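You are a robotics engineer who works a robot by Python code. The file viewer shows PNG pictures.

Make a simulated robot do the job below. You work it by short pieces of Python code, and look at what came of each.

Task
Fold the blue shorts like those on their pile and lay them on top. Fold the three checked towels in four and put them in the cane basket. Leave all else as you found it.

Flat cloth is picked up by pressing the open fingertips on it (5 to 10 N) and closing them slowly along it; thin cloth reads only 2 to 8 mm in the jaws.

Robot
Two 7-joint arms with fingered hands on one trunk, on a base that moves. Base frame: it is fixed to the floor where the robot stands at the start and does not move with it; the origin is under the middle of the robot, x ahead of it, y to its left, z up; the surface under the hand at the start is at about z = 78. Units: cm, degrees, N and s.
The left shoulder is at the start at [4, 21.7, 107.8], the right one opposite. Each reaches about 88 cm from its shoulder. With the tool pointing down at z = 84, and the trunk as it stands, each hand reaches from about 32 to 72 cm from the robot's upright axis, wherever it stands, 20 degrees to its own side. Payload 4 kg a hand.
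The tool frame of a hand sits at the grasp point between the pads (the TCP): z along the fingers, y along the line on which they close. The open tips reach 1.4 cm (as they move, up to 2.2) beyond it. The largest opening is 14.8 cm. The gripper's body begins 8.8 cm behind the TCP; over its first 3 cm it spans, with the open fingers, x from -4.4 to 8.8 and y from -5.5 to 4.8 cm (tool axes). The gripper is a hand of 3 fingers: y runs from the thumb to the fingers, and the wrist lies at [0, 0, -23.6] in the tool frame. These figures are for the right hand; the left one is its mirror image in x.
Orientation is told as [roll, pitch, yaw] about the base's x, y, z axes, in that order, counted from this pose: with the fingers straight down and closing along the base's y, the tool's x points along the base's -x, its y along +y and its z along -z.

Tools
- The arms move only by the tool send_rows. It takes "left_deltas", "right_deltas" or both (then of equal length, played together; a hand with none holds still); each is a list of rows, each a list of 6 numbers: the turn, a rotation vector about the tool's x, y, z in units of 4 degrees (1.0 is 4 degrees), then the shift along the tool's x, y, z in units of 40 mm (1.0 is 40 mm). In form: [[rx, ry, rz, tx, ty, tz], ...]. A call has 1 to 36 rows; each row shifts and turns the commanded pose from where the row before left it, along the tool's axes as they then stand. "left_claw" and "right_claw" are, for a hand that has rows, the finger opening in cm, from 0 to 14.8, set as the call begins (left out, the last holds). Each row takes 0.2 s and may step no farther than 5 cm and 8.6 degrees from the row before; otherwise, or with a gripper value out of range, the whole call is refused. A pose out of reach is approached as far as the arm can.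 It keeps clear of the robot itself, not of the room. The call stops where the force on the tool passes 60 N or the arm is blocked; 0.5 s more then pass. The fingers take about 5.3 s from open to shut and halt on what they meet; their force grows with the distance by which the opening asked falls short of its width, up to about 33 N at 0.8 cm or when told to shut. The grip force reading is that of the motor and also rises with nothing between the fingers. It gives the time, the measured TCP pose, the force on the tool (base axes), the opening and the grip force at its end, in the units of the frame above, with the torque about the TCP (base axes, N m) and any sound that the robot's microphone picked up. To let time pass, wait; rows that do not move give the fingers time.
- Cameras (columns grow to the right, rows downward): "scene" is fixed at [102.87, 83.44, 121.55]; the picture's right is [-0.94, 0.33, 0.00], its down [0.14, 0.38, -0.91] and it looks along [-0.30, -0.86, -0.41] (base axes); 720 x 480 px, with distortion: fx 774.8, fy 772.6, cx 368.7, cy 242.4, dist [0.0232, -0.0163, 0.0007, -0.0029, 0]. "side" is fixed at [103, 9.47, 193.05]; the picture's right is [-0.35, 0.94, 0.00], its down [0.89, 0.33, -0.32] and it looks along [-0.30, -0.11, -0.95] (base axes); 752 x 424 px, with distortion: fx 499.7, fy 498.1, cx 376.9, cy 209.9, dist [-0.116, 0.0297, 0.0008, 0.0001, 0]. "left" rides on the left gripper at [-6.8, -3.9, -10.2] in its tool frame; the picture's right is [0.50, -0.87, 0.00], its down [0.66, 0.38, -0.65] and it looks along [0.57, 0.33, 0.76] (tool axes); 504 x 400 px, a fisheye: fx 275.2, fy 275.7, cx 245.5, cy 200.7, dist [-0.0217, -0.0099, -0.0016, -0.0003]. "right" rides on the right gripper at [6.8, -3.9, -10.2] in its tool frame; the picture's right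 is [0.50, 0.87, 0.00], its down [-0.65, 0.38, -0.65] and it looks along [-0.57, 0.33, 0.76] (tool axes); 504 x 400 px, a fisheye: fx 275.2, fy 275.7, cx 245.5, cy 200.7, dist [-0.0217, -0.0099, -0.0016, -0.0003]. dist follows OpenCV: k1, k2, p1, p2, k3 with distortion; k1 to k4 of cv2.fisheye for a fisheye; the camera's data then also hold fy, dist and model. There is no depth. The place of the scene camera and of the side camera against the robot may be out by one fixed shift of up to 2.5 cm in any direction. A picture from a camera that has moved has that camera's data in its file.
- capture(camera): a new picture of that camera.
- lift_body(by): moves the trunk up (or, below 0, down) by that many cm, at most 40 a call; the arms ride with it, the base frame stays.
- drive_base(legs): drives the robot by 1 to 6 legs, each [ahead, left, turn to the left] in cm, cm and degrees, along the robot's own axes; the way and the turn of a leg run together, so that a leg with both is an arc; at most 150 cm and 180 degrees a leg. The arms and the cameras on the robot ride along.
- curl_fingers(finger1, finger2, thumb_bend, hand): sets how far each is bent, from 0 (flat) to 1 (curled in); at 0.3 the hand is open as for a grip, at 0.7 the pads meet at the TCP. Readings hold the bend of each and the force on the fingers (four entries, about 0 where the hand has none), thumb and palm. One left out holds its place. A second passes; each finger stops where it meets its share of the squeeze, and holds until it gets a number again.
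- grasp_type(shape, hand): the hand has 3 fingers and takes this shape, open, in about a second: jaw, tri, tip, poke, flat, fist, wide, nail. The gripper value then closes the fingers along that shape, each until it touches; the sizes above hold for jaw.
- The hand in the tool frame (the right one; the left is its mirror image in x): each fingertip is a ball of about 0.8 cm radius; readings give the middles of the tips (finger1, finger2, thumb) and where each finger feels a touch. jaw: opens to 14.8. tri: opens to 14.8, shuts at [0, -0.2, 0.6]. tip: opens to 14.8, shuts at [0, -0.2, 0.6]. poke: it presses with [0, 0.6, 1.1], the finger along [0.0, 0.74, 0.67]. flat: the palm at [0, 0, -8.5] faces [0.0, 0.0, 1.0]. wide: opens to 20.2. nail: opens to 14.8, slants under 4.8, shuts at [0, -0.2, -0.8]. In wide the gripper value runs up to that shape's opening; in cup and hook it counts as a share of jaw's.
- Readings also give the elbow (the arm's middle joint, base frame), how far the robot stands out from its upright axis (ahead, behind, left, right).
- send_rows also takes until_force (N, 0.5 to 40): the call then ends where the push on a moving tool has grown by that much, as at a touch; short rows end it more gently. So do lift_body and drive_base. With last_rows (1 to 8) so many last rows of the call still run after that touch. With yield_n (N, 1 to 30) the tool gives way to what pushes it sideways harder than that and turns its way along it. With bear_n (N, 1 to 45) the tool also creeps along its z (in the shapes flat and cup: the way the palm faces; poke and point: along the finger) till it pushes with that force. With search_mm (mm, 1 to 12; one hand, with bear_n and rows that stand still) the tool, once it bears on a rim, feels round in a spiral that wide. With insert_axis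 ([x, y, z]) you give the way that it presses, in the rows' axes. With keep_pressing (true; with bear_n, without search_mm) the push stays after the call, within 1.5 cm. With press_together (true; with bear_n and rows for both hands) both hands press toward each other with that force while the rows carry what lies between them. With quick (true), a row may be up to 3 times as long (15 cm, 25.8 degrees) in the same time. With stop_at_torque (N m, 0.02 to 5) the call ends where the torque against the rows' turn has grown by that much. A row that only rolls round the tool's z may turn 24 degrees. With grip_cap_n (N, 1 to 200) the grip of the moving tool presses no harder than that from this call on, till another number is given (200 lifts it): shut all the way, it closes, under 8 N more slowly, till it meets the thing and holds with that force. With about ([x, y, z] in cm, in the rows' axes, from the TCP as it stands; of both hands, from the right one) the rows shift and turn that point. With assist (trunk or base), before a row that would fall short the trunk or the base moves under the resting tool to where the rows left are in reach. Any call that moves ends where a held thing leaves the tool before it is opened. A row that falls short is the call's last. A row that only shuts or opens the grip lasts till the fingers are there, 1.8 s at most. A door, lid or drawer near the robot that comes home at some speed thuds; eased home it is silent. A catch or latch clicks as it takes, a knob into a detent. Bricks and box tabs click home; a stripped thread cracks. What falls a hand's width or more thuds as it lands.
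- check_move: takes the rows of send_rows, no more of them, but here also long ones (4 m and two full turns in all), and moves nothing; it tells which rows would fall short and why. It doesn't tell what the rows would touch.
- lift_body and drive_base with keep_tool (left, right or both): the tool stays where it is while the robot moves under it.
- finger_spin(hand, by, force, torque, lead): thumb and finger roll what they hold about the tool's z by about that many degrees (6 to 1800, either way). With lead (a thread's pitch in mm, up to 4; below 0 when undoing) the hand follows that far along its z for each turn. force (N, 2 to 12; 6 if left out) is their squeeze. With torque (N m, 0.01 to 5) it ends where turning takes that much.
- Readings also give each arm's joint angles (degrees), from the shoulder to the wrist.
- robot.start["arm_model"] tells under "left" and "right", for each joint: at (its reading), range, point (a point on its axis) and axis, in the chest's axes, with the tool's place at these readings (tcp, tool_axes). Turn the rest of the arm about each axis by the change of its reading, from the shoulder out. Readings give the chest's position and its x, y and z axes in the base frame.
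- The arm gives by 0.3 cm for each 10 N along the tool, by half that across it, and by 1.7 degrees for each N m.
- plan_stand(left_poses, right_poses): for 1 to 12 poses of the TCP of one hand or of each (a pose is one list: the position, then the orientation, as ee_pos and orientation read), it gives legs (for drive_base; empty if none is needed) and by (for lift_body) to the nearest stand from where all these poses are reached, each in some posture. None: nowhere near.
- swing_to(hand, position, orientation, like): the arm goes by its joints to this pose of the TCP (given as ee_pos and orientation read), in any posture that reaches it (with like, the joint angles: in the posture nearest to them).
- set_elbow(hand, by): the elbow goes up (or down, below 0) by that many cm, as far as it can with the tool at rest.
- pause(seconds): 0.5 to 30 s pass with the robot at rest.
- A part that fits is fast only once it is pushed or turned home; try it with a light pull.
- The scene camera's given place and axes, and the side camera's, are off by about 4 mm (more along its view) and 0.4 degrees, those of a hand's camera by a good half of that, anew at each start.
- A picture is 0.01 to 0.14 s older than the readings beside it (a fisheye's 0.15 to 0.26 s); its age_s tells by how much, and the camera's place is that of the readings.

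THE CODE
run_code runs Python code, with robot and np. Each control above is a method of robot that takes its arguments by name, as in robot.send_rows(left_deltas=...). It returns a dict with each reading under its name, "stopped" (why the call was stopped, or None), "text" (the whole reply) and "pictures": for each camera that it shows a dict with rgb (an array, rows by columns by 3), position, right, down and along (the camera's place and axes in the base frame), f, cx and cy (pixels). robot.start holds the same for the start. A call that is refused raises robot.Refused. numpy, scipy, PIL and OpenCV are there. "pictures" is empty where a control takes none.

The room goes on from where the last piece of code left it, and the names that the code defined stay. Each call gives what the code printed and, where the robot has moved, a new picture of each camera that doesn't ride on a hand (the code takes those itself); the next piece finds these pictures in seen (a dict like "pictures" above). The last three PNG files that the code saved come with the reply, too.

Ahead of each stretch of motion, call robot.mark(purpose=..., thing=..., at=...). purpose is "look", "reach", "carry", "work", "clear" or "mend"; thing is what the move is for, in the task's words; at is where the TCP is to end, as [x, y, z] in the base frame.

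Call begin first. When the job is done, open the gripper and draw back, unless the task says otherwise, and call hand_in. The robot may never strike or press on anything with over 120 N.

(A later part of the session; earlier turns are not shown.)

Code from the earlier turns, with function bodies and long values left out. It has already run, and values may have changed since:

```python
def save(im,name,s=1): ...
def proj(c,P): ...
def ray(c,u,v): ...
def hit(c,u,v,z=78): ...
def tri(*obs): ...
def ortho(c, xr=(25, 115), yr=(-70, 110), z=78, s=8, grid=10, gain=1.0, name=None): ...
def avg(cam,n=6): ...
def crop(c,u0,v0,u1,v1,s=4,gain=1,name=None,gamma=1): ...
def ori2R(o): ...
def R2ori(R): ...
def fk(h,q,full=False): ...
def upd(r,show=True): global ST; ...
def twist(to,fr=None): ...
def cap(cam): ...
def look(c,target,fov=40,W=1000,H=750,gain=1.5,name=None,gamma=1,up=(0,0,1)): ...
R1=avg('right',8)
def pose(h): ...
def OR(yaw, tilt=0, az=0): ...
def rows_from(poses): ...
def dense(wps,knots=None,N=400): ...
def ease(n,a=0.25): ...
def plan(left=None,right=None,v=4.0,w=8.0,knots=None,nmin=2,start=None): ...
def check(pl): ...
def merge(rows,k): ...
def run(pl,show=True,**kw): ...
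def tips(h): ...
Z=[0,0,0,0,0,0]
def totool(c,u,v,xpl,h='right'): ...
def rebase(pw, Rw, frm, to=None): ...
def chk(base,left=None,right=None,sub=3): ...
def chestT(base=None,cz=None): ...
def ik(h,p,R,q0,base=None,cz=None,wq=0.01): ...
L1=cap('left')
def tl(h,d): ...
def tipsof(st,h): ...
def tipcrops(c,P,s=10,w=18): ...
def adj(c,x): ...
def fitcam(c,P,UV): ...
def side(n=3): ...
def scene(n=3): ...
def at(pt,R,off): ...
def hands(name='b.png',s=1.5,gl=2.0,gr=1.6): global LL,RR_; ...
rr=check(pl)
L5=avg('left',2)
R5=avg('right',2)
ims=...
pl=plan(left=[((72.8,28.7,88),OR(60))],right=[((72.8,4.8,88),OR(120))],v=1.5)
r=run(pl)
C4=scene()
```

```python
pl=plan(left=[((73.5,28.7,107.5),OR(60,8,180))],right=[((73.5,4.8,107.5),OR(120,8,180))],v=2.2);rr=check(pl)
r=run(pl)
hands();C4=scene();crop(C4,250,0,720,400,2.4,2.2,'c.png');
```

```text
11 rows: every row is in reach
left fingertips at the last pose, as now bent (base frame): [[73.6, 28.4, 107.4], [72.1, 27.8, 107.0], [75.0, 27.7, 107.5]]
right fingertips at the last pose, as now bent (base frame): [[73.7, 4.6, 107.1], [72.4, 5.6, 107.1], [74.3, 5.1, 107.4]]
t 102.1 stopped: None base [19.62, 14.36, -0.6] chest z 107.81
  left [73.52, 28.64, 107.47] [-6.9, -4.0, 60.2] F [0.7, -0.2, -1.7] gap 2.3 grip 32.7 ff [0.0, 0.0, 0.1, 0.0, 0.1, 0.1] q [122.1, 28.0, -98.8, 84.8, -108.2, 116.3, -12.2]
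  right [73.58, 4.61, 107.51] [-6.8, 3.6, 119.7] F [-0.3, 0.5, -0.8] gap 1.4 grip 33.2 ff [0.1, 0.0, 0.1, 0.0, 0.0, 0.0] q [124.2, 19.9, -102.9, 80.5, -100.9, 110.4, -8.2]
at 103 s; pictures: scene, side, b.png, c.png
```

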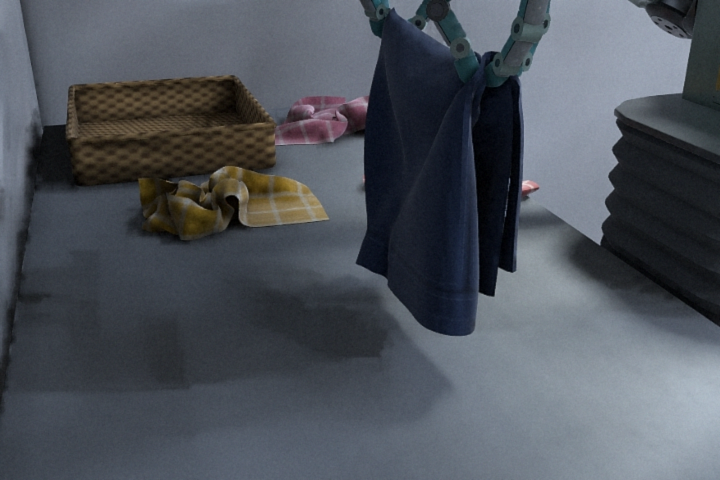

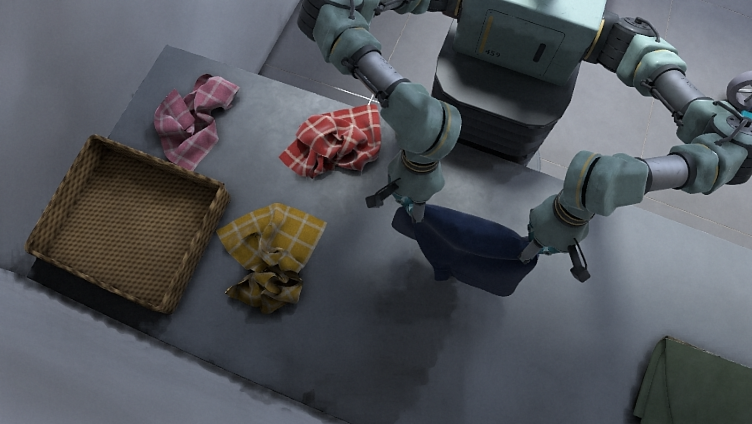

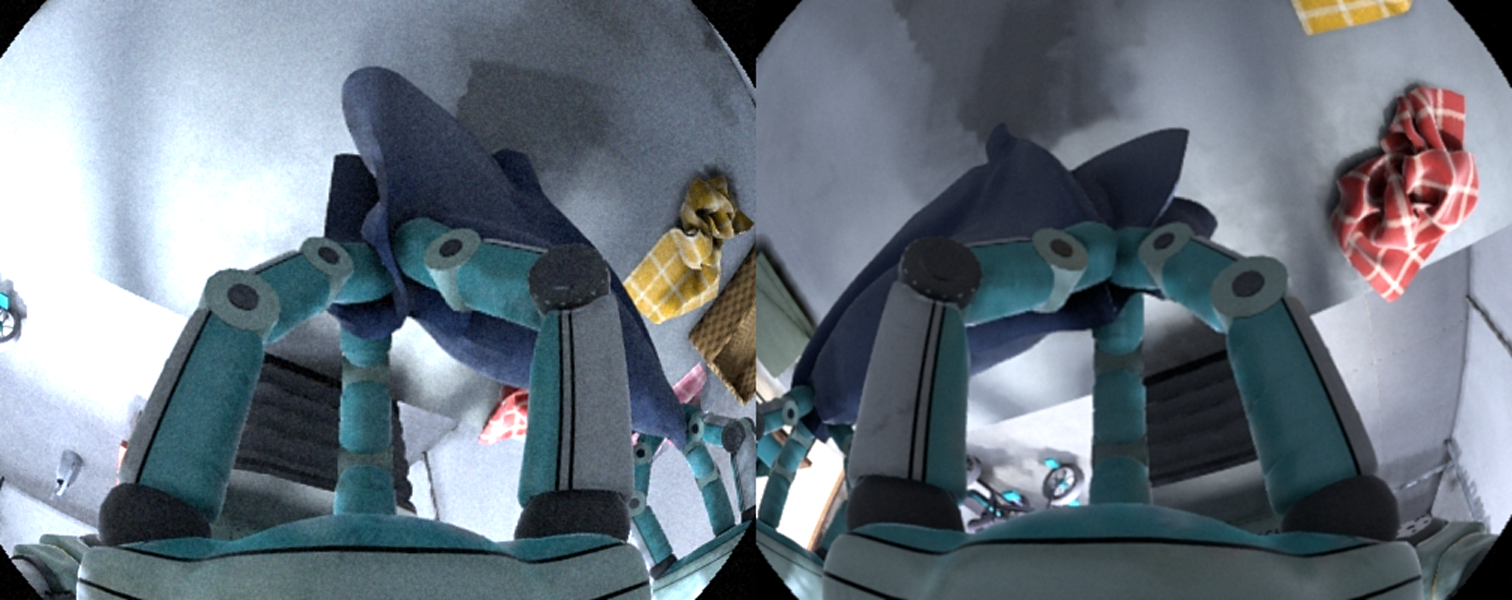

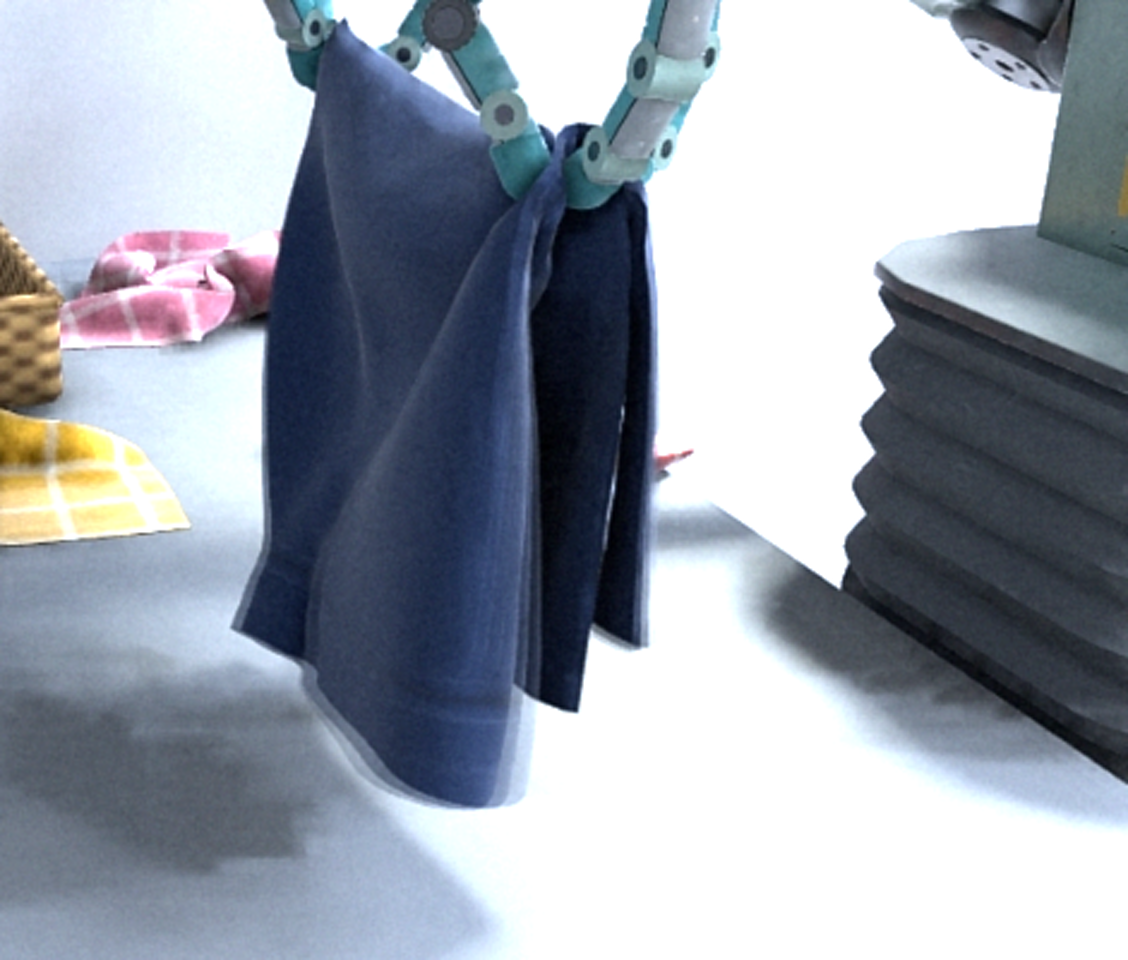

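```python
print('trike wheel',hit(L1,112,227,10),hit(L1,32,157,8),'bench leg',hit(R1,298,322,0))
print('pile left near corner',hit(R1,332,306,79.8))
robot.mark(purpose='carry',thing='blue shorts',at=[73.5,94,107.5])
r=upd(robot.drive_base(legs=[twist((19.6,79.3,0))]))
hands()
```

```text
trike wheel [-70.18 128.67  10.  ] [-43.35 182.     8.  ] bench leg [182.04 258.09   0.  ]
pile left near corner [75.54 96.5  79.8 ]
t 107.1 stopped: None base [18.94, 80.24, 1.1] chest z 107.81
  left [72.48, 96.09, 107.46] [-7.0, -4.0, 61.8] F [0.3, -0.3, -1.8] gap 2.29 grip 32.8 ff [0.1, 0.1, 0.0, 0.1, 0.1, 0.1] q [122.0, 28.1, -98.7, 85.0, -108.3, 116.1, -12.1]
  right [73.2, 72.08, 107.49] [-6.8, 3.6, 121.3] F [-0.3, 1.2, -1.1] gap 1.4 grip 32.6 ff [0.0, 0.0, 0.1, 0.0, 0.0, 0.0] q [124.2, 20.0, -102.9, 80.6, -100.9, 110.3, -8.1]
at 107 s; pictures: scene, side, b.png
```

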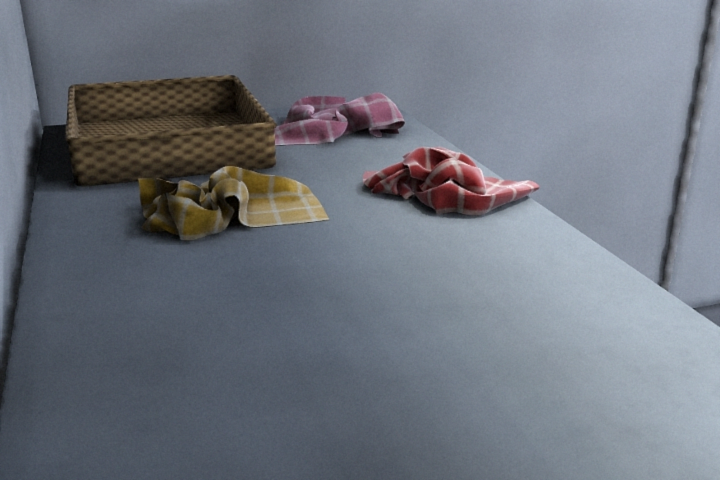

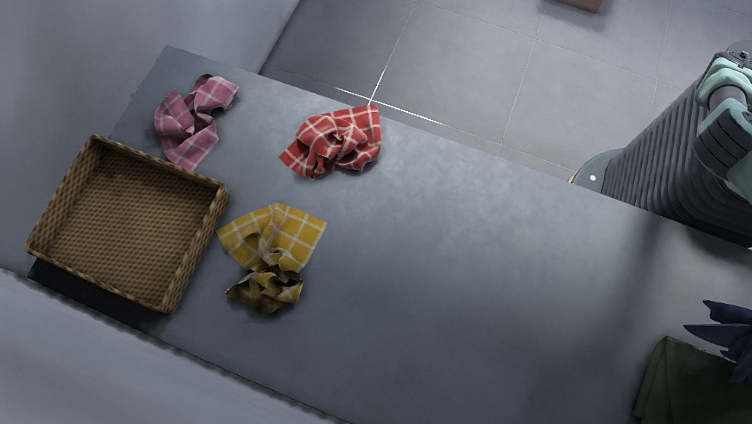

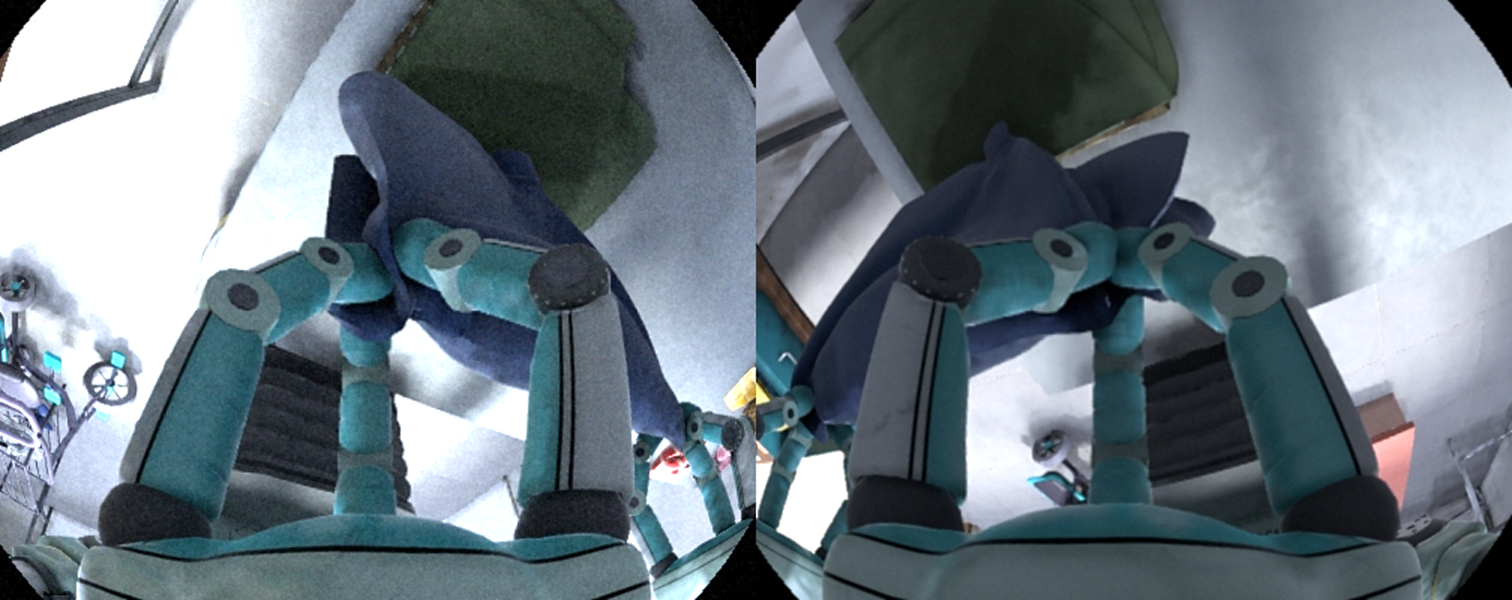

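```python
L6=avg('left',4);R6=avg('right',4);S6=side(4)
ims=[ortho(c,xr=(62,108),yr=(58,106),z=80,s=15,gain=g,grid=5) for c,g in((L6,2.6),(R6,2.4))]
save(np.hstack(ims),'a.png');crop(S6,620,280,752,424,6,3,'c.png')
print('near right corner',tri((R6,(1169-756)/1.5,98/1.5),(S6,666,338.5)))
```

```text
near right corner (array([74.53, 69.  , 80.3 ]), [0.13090509871141542, 0.13090509871139472])
at 109 s; pictures: a.png, c.png
```

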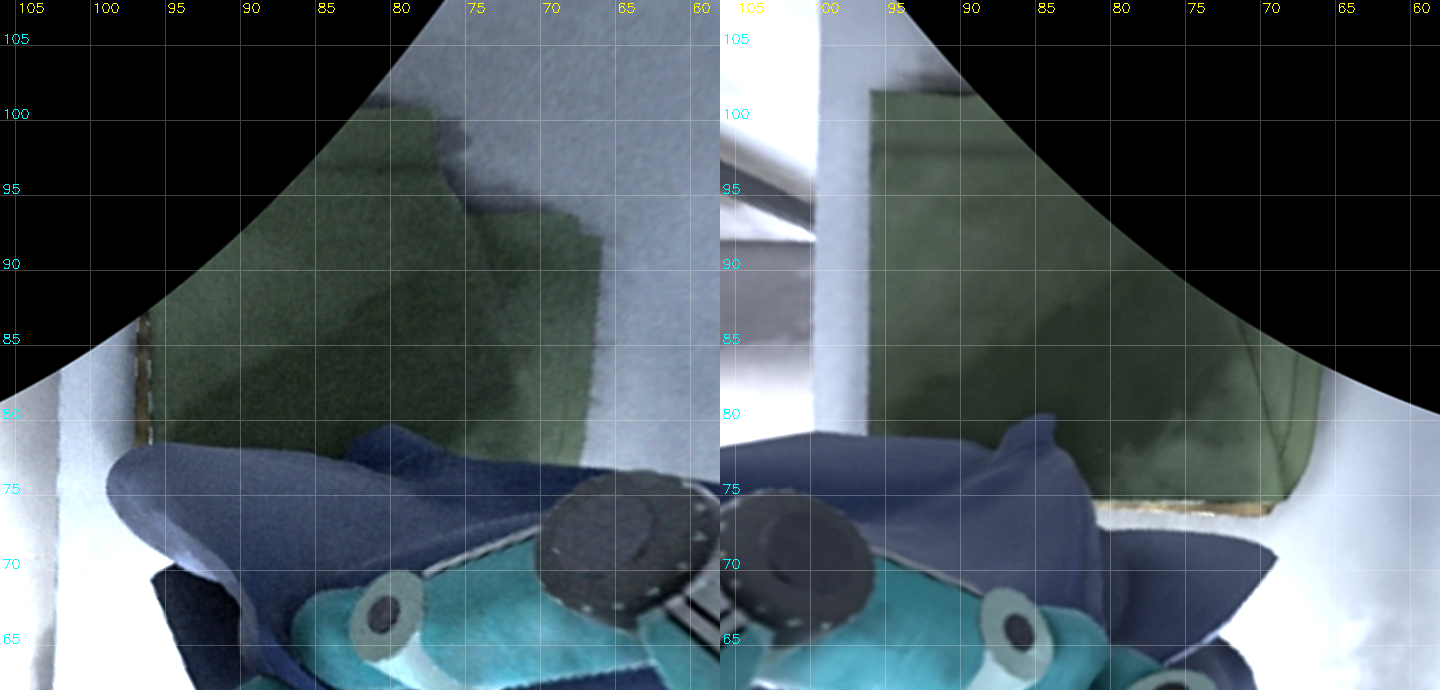

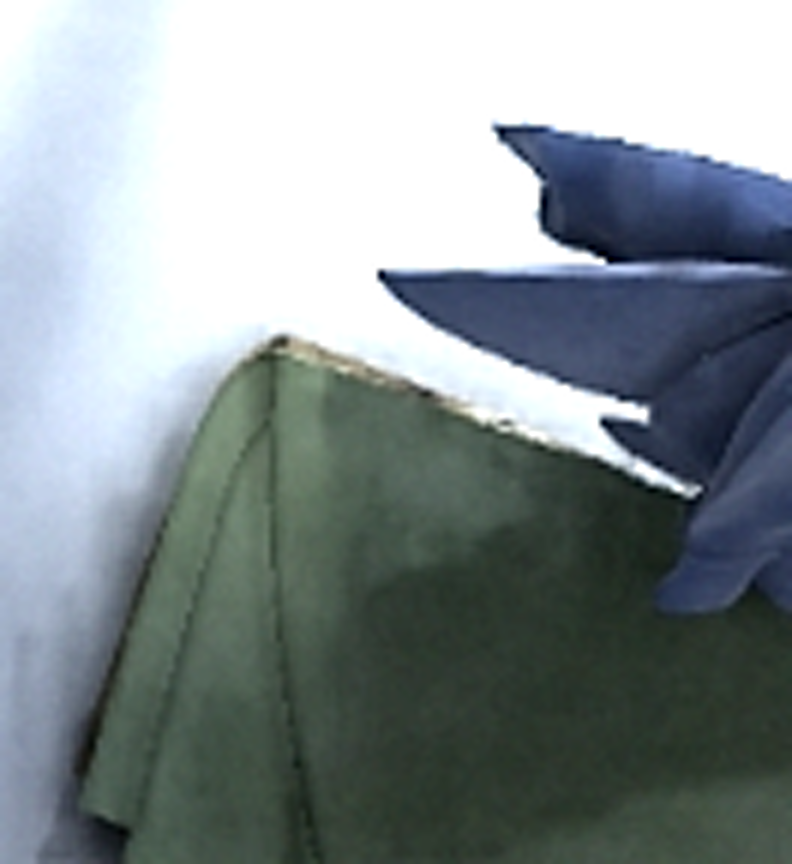

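```python
print(tri((R6,(1189-756)/1.5,132/1.5),(S6,620+380/6,280+273/6)),tri((R6,(1215-756)/1.5,220/1.5),(S6,620+497/6,280+127/6)),tri((R6,(1003-756)/1.5,122/1.5),(S6,620+658/6,280+608/6)))
YL,YR=94.0,69.9
robot.mark(purpose='carry',thing='blue shorts',at=[76,YL,85])
pl=plan(left=[((86,95,109.5),OR(60,33,180)),((97.5,YL,108),OR(60,55,180))],right=[((86,70.9,109.5),OR(120,33,180)),((97.5,YR,108),OR(120,55,180))],v=2.2,w=5,knots=[0,1,2]);rr=check(pl)
chk(None,left=[((97.5,YL,108),OR(60,55,180)),((90,YL,98),OR(60,58,180)),((76,YL,85),OR(60,60,180))],right=[((97.5,YR,108),OR(120,55,180)),((90,YR,98),OR(120,58,180)),((76,YR,85),OR(120,60,180))])
if 'every row' in rr['text']: r=run(pl)
hands(gl=2.4,gr=2.2)
```

```text
(array([72.19, 68.73, 86.92]), [0.110711153382086, 0.11071115338209052]) (array([66.67, 69.69, 91.15]), [0.11577666077766577, 0.11577666077768839]) (array([80.17, 81.46, 86.27]), [0.10077389064607985, 0.1007738906460794])
16 rows: every row is in reach
left fingertips at the last pose, as now bent (base frame): [[97.7, 93.8, 108.0], [96.9, 93.2, 106.7], [98.6, 93.1, 109.2]]
right fingertips at the last pose, as now bent (base frame): [[97.9, 69.9, 107.9], [97.0, 70.9, 106.9], [98.1, 70.4, 108.6]]
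left hand would fall short: row 8, 9 (row 8: joint 3, 5 at its end (1 is at the shoulder); short by 4.4 cm and 1.0 degrees; another posture of the arm reaches the last pose; with assist the robot looks for a place from which the rows are in reach)
right hand would fall short: row 8, 9 (row 8: joint 3, 5 at its end (1 is at the shoulder); short by 3.3 cm and 1.0 degrees; another posture of the arm reaches the last pose; with assist the robot looks for a place from which the rows are in reach)
left fingertips at the last pose, as now bent (base frame): [[76.2, 93.8, 85.0], [75.5, 93.2, 83.7], [77.1, 93.1, 86.3]]
right fingertips at the last pose, as now bent (base frame): [[76.4, 70.0, 84.9], [75.7, 70.9, 83.8], [76.6, 70.4, 85.6]]
t 113.1 stopped: None base [18.94, 80.24, 1.1] chest z 107.81
  left [97.53, 94.04, 107.97] [-50.9, -24.3, 71.8] F [0.9, 0.6, -3.5] gap 2.3 grip 33.1 ff [0.1, 0.0, 0.0, 0.0, 0.0, 0.0] q [106.6, 19.3, -94.5, 66.6, -139.2, 71.6, 6.0]
  right [97.55, 69.93, 107.99] [-51.0, 24.2, 108.2] F [1.3, 0.7, 0.3] gap 1.39 grip 32.7 ff [0.0, 0.0, 0.0, 0.1, 0.1, 0.1] q [110.8, 17.8, -102.9, 67.3, -134.8, 68.9, 12.9]
at 113 s; pictures: scene, side, b.png
```

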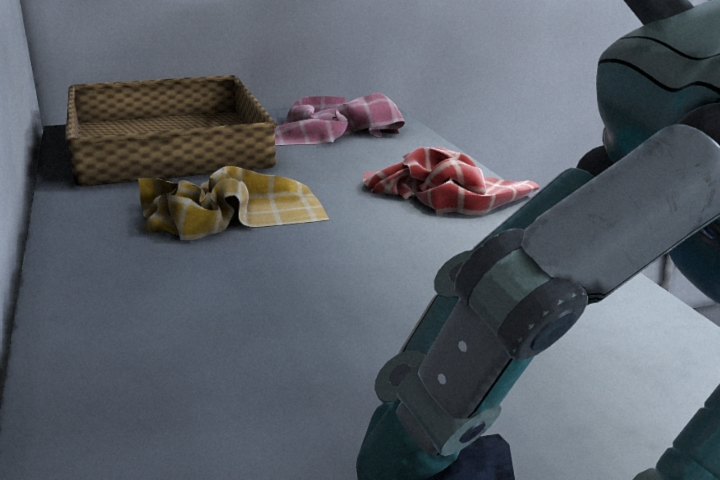

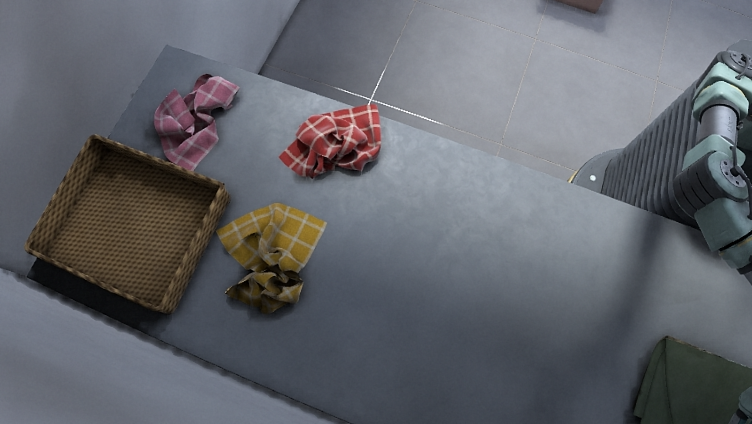

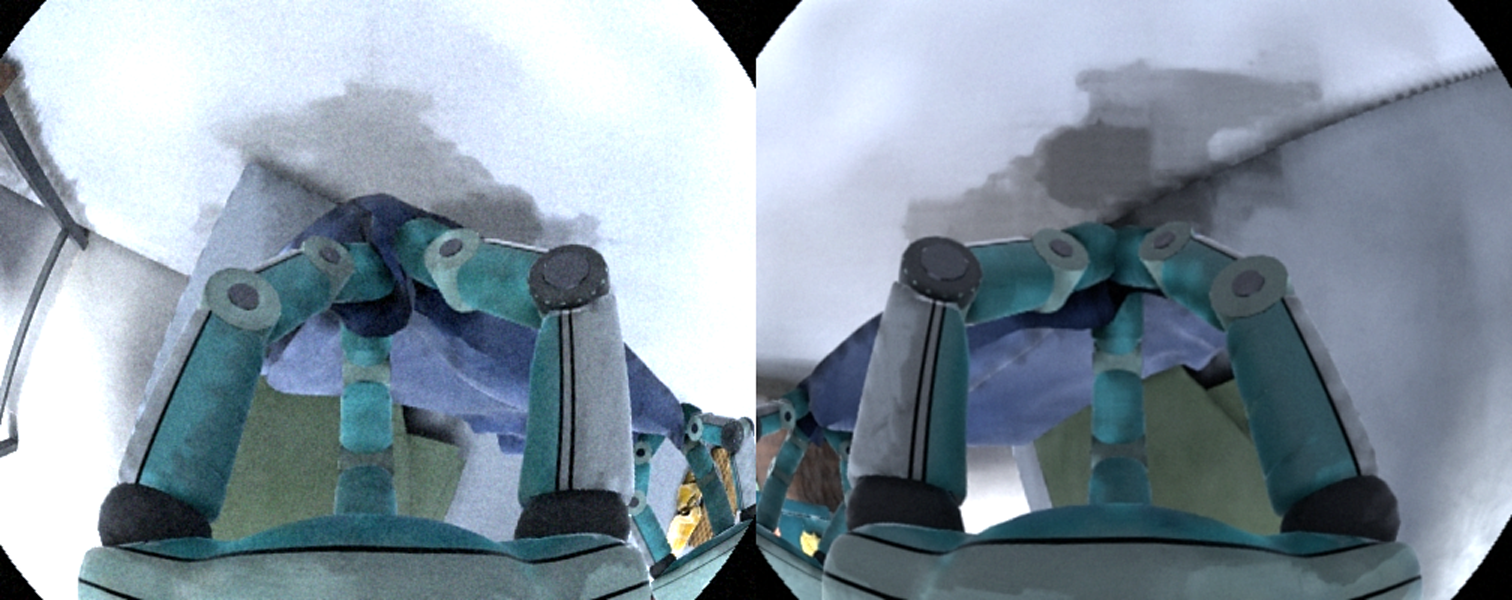

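```python
L7=avg('left',4);R7=avg('right',4)
crop(L7,150,190,400,330,5,2.6,'a.png');crop(R7,110,190,360,330,5,2.4,'c.png')
for z in (86,88,90): print(z,hit(L7,179,259,z),hit(L7,240,268,z),hit(L7,345,301,z),'|',hit(R7,182,296,z),hit(R7,312,233,z))
for t in (40,45,50,55):
    print(t);chk(None,left=[((90,YL,98),OR(60,55,180)),((82,YL,90),OR(60,(55+t)/2,180)),((76,YL,84),OR(60,t,180)),((71,YL,88),OR(60,t-10,180))],right=[((90,YR,98),OR(120,55,180)),((82,YR,90),OR(120,(55+t)/2,180)),((76,YR,84),OR(120,t,180)),((71,YR,88),OR(120,t-10,180))])
```

```text
86 [93.72 91.83 86.  ] [95.17 83.8  86.  ] [94.81 63.55 86.  ] | [94.36 92.48 86.  ] [96.87 71.14 86.  ]
88 [93.67 92.2  88.  ] [95.04 84.65 88.  ] [94.7  65.61 88.  ] | [94.28 90.9  88.  ] [96.65 70.84 88.  ]
90 [93.63 92.56 90.  ] [94.91 85.49 90.  ] [94.59 67.67 90.  ] | [94.21 89.32 90.  ] [96.42 70.53 90.  ]
40
every row is in reach
left fingertips at the last pose, as now bent (base frame): [[71.3, 93.8, 87.9], [70.0, 93.1, 87.2], [72.6, 93.0, 88.6]]
right fingertips at the last pose, as now bent (base frame): [[71.3, 69.9, 87.7], [70.1, 70.9, 87.2], [71.8, 70.4, 88.3]]
45
every row is in reach
left fingertips at the last pose, as now bent (base frame): [[71.3, 93.7, 87.9], [70.0, 93.1, 87.1], [72.5, 93.0, 88.7]]
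right fingertips at the last pose, as now bent (base frame): [[71.3, 69.9, 87.7], [70.2, 70.9, 87.1], [71.8, 70.4, 88.3]]
50
left hand would fall short: row 8 (row 8: joint 3, 5 at its end (1 is at the shoulder); short by 3.1 cm and 0.0 degrees; another posture of the arm reaches the last pose; with assist the robot looks for a place from which the rows are in reach)
right hand would fall short: row 8 (row 8: joint 3, 5 at its end (1 is at the shoulder); short by 1.2 cm and 0.0 degrees; another posture of the arm reaches the last pose; with assist the robot looks for a place from which the rows are in reach)
left fingertips at the last pose, as now bent (base frame): [[71.3, 93.7, 88.0], [70.1, 93.1, 87.0], [72.4, 93.0, 88.8]]
right fingertips at the last pose, as now bent (base frame): [[71.3, 69.9, 87.8], [70.3, 70.9, 87.0], [71.8, 70.4, 88.4]]
55
left hand would fall short: row 7, 8, 9 (row 7: joint 3, 5 at its end (1 is at the shoulder); short by 3.5 cm and 0.0 degrees; another posture of the arm reaches the last pose; with assist the robot looks for a place from which the rows are in reach)
right hand would fall short: row 7, 8, 9 (row 7: joint 3, 5 at its end (1 is at the shoulder); short by 2.2 cm and 1.0 degrees; another posture of the arm reaches the last pose; with assist the robot looks for a place from which the rows are in reach)
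left fingertips at the last pose, as now bent (base frame): [[71.3, 93.8, 88.0], [70.2, 93.1, 87.0], [72.4, 93.0, 89.0]]
right fingertips at the last pose, as now bent (base frame): [[71.4, 69.9, 87.8], [70.4, 70.8, 87.0], [71.7, 70.4, 88.5]]
at 115 s; pictures: scene, side, a.png, c.png
```

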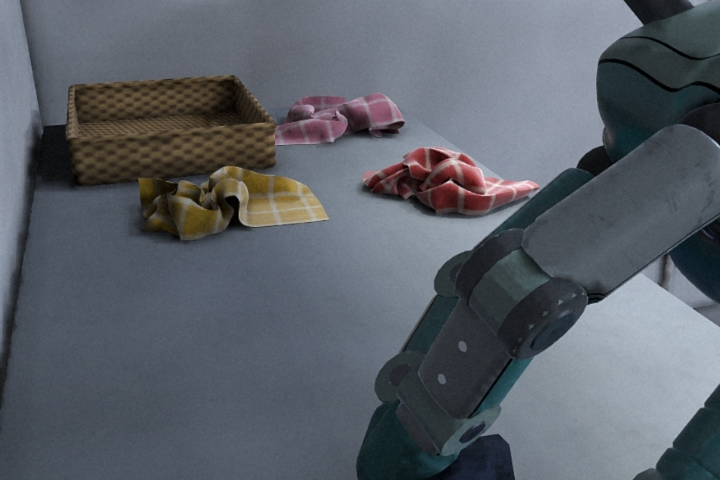

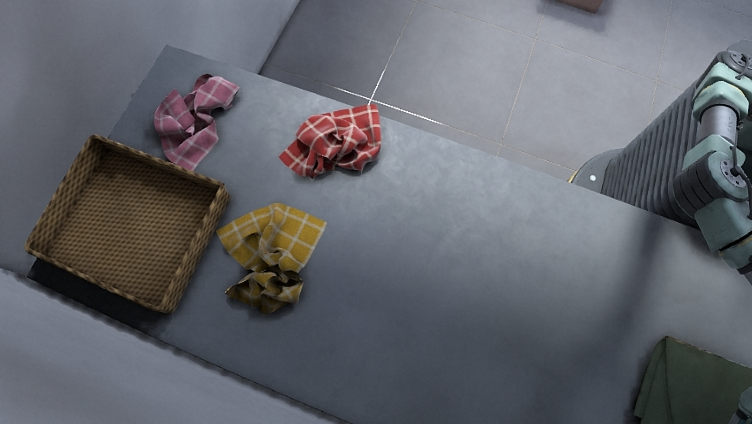

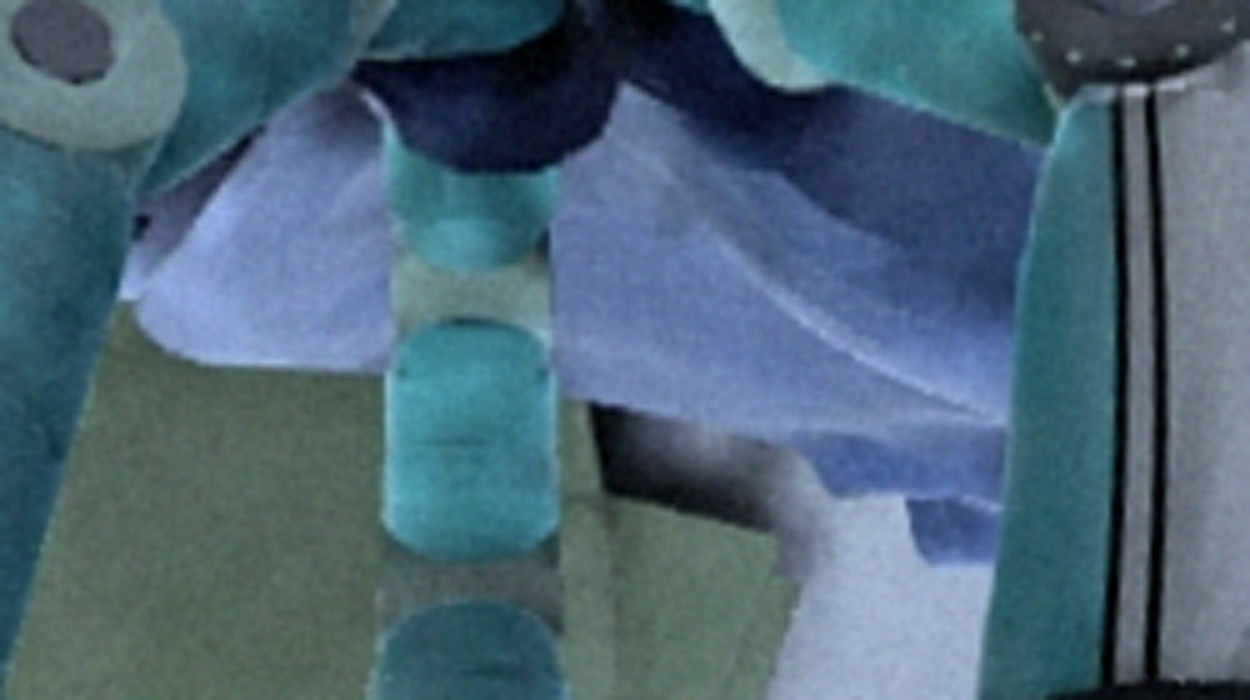

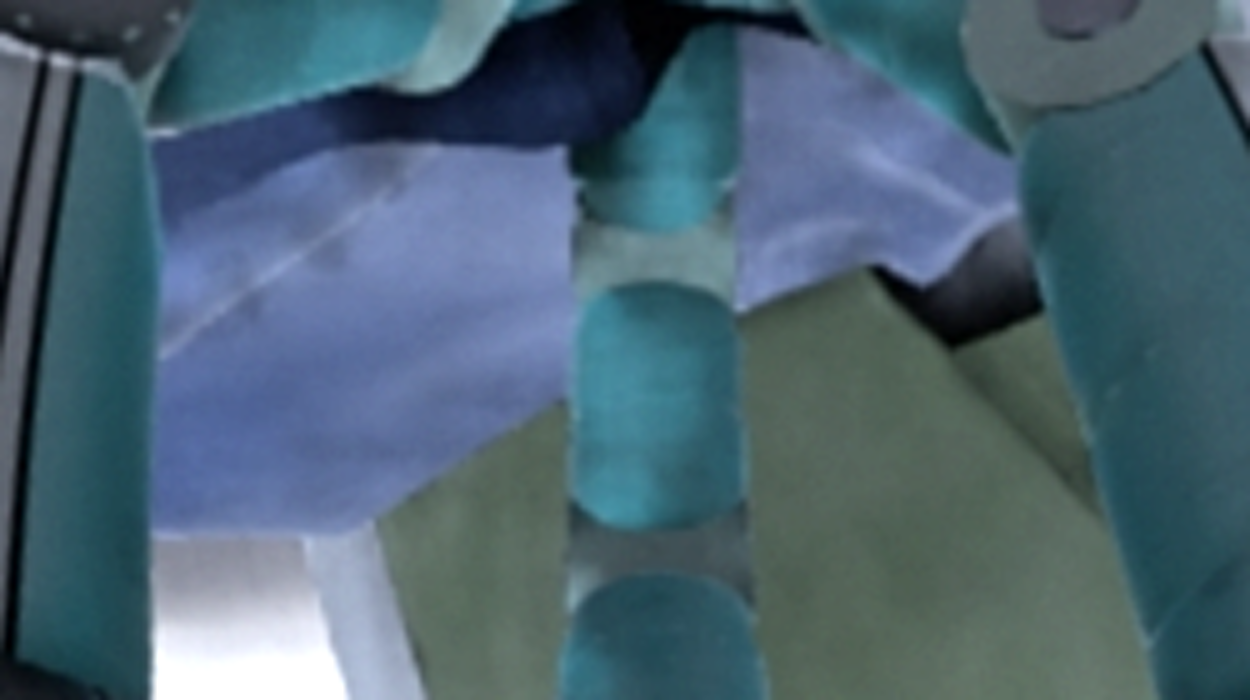

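```python
def both(path):
    return dict(left=[((x,YL,z),OR(60,t,180)) for x,z,t in path],right=[((x,YR,z),OR(120,t,180)) for x,z,t in path])
pl=plan(**both([(97,104.5,55),(96.3,101,55),(94.5,99,55),(91,97.3,55),(88,95.4,54)]),v=1.3);rr=check(pl)
if 'every row' in rr['text']: r=run(pl)
hands(gl=2.4,gr=2.2);S7=side();crop(S7,620,280,752,424,5,3,'c.png');
```

```text
17 rows: every row is in reach
left fingertips at the last pose, as now bent (base frame): [[88.2, 93.8, 95.5], [87.4, 93.1, 94.3], [89.2, 93.0, 96.6]]
right fingertips at the last pose, as now bent (base frame): [[88.4, 69.9, 95.3], [87.5, 70.9, 94.3], [88.6, 70.4, 96.0]]
t 119.1 stopped: None base [18.94, 80.24, 1.1] chest z 107.81
  left [87.91, 94.03, 95.44] [-50.4, -23.8, 71.0] F [2.2, 0.6, -2.9] gap 2.3 grip 33.1 ff [0.0, 0.1, 0.0, 0.0, 0.0, 0.0] q [98.8, 30.5, -99.9, 100.4, -160.7, 80.1, 29.4]
  right [87.99, 69.83, 95.4] [-49.8, 24.0, 108.7] F [1.8, 0.1, 0.7] gap 1.4 grip 33.0 ff [0.0, 0.1, 0.1, 0.0, 0.0, 0.1] q [104.9, 27.0, -108.7, 100.1, -157.6, 78.6, 37.9]
at 119 s; pictures: scene, side, b.png, c.png
```

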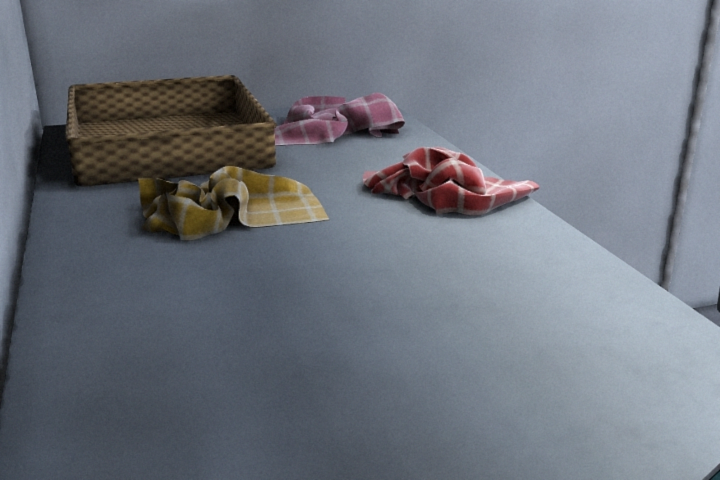

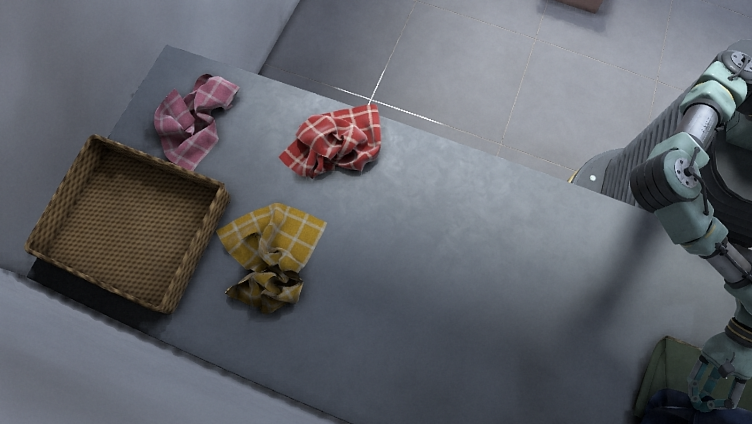

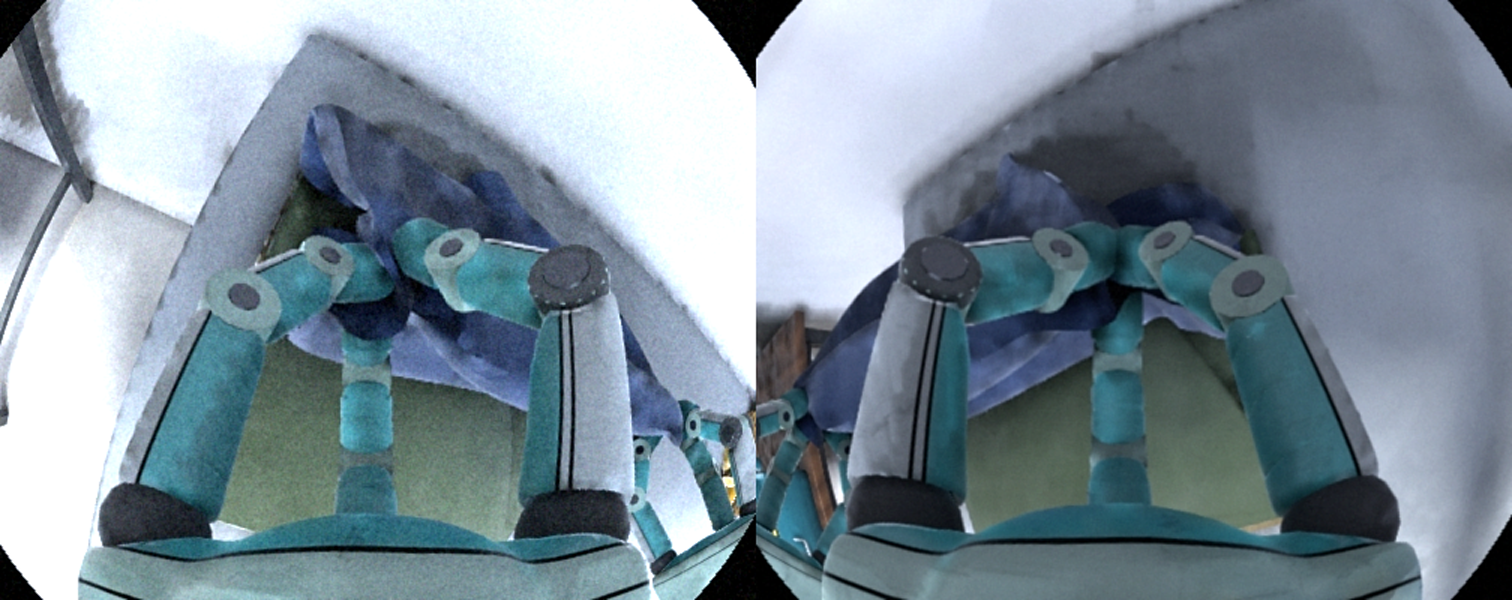

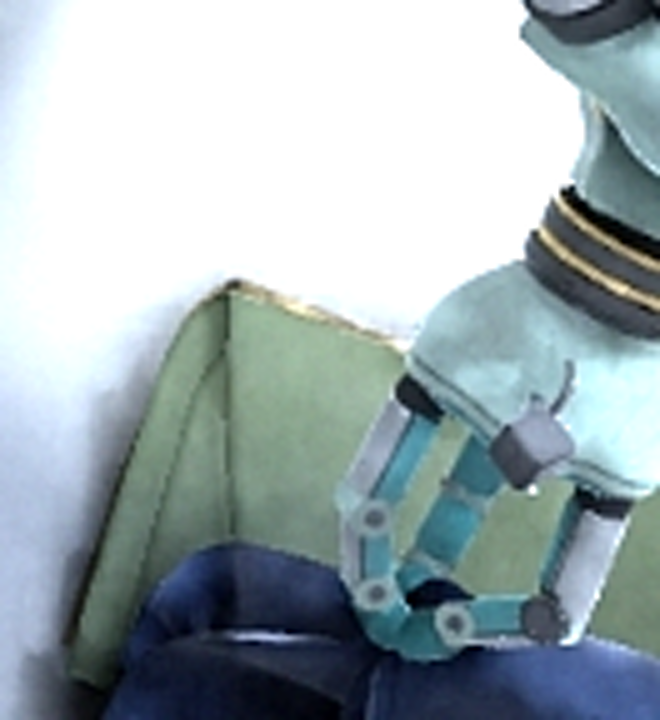

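```python
L7=avg('left',5);R7=avg('right',5);S7=side(5)
ims=[ortho(c,xr=(72,112),yr=(58,106),z=81,s=15,gain=g,grid=5) for c,g in((L7,2.6),(R7,2.4))]
save(np.hstack(ims),'a.png')
save(np.vstack([crop(L7,150,60,400,300,4,2.8),crop(R7,130,90,380,300,4,2.6)]),'c.png')
ortho(S7,xr=(72,100),yr=(58,96),z=81,s=25,gain=3,grid=5,name='b.png');
```

```text
at 119 s; pictures: a.png, c.png, b.png
```

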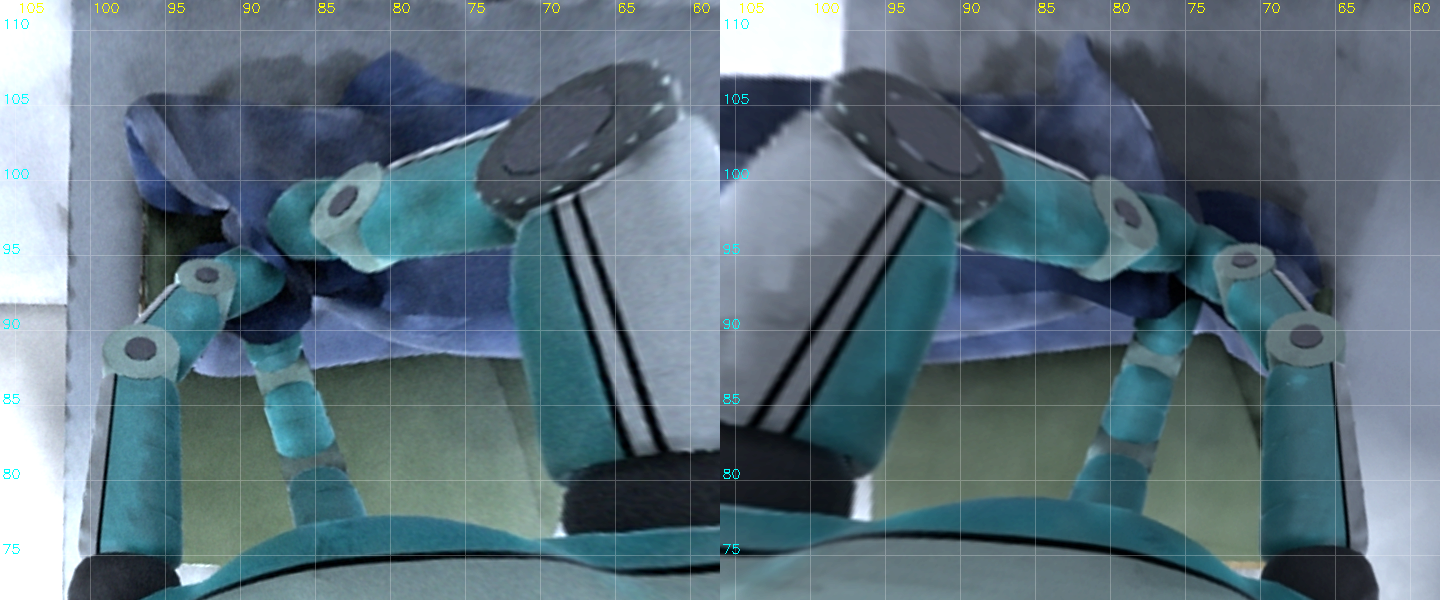

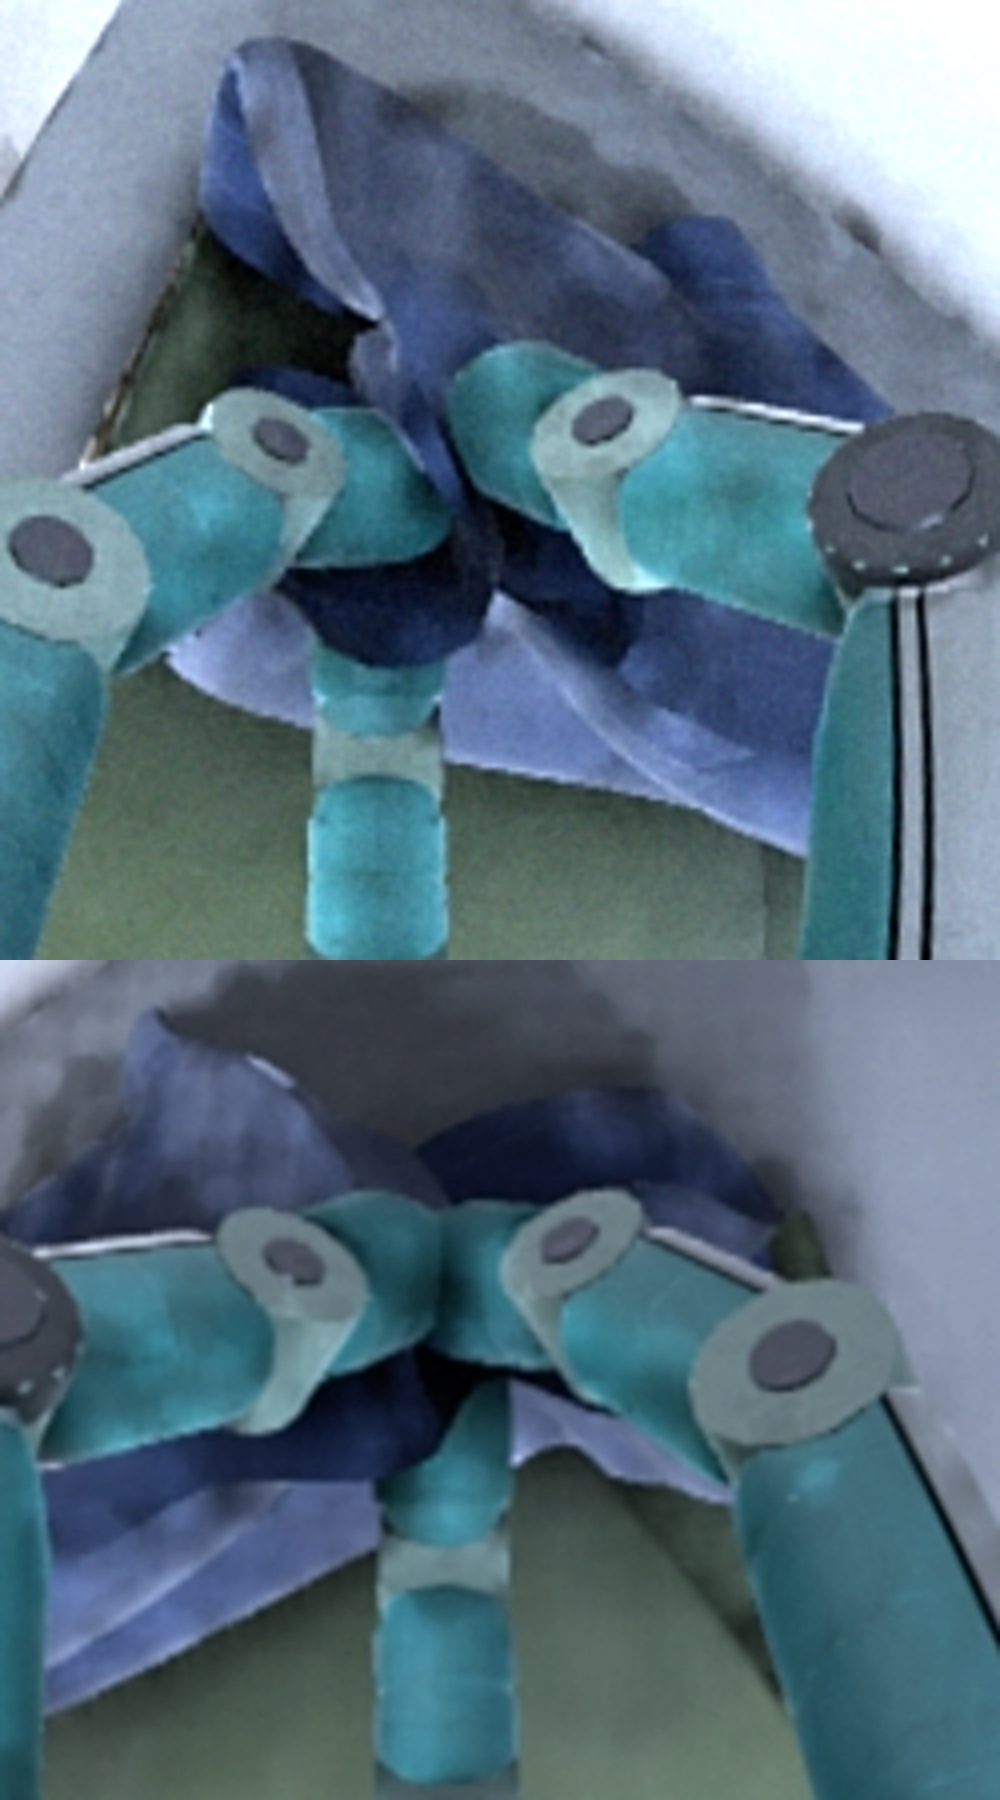

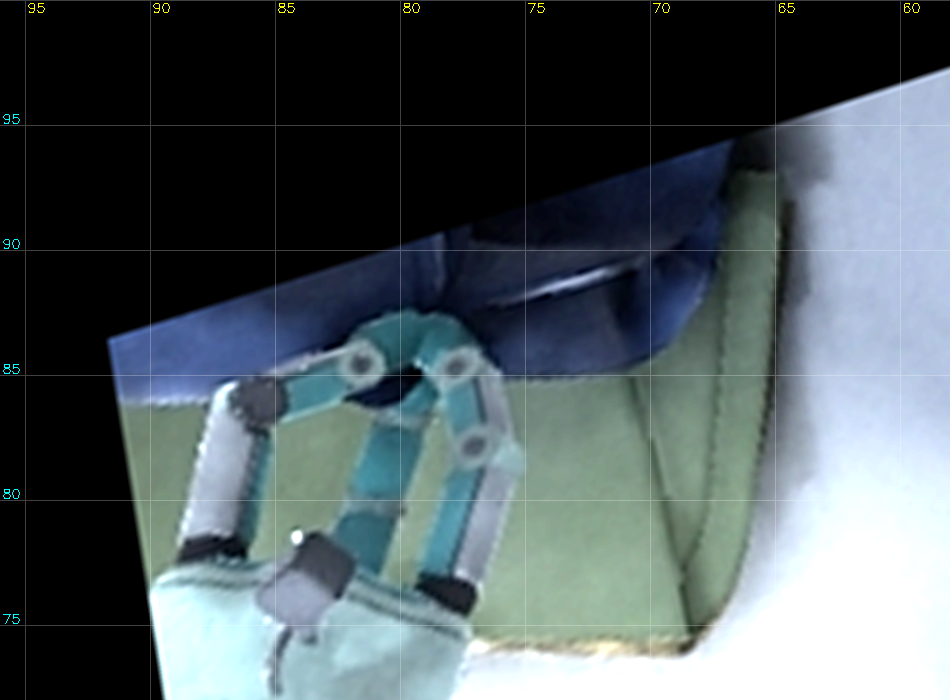

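```python
pl=plan(**both([(84.5,92.8,52),(80.5,88.8,48),(77.5,85,45.5),(76.5,83.0,44)]),v=1.3);rr=check(pl)
if 'every row' in rr['text']: r=run(pl)
L7=avg('left',3);R7=avg('right',3);S7=side(3)
ims=[ortho(c,xr=(68,110),yr=(58,106),z=81.5,s=15,gain=g,grid=5) for c,g in((L7,2.6),(R7,2.4))]
save(np.hstack(ims),'a.png')
hands(gl=2.4,gr=2.2);crop(S7,620,280,752,424,5,3,'c.png');
```

```text
17 rows: every row is in reach
left fingertips at the last pose, as now bent (base frame): [[76.8, 93.7, 83.0], [75.7, 93.0, 82.0], [77.9, 93.0, 84.0]]
right fingertips at the last pose, as now bent (base frame): [[76.9, 69.9, 82.8], [75.9, 70.9, 82.0], [77.3, 70.5, 83.4]]
t 122.9 stopped: None base [18.94, 80.24, 1.1] chest z 107.8
  left [76.5, 93.91, 83.35] [-40.1, -20.0, 67.8] F [3.7, 1.4, 3.6] gap 2.3 grip 33.5 ff [0.1, 0.1, 0.0, 0.1, 0.2, 0.0] q [102.2, 29.4, -121.3, 118.8, -164.2, 80.8, 54.5]
  right [76.54, 69.91, 83.04] [-40.6, 20.1, 112.4] F [1.8, 0.3, 2.8] gap 1.4 grip 32.6 ff [0.0, 0.0, 0.0, 0.0, 0.0, 0.1] q [103.6, 25.6, -124.1, 118.8, -164.7, 82.1, 59.9]
at 123 s; pictures: scene, side, a.png, b.png, c.png
```

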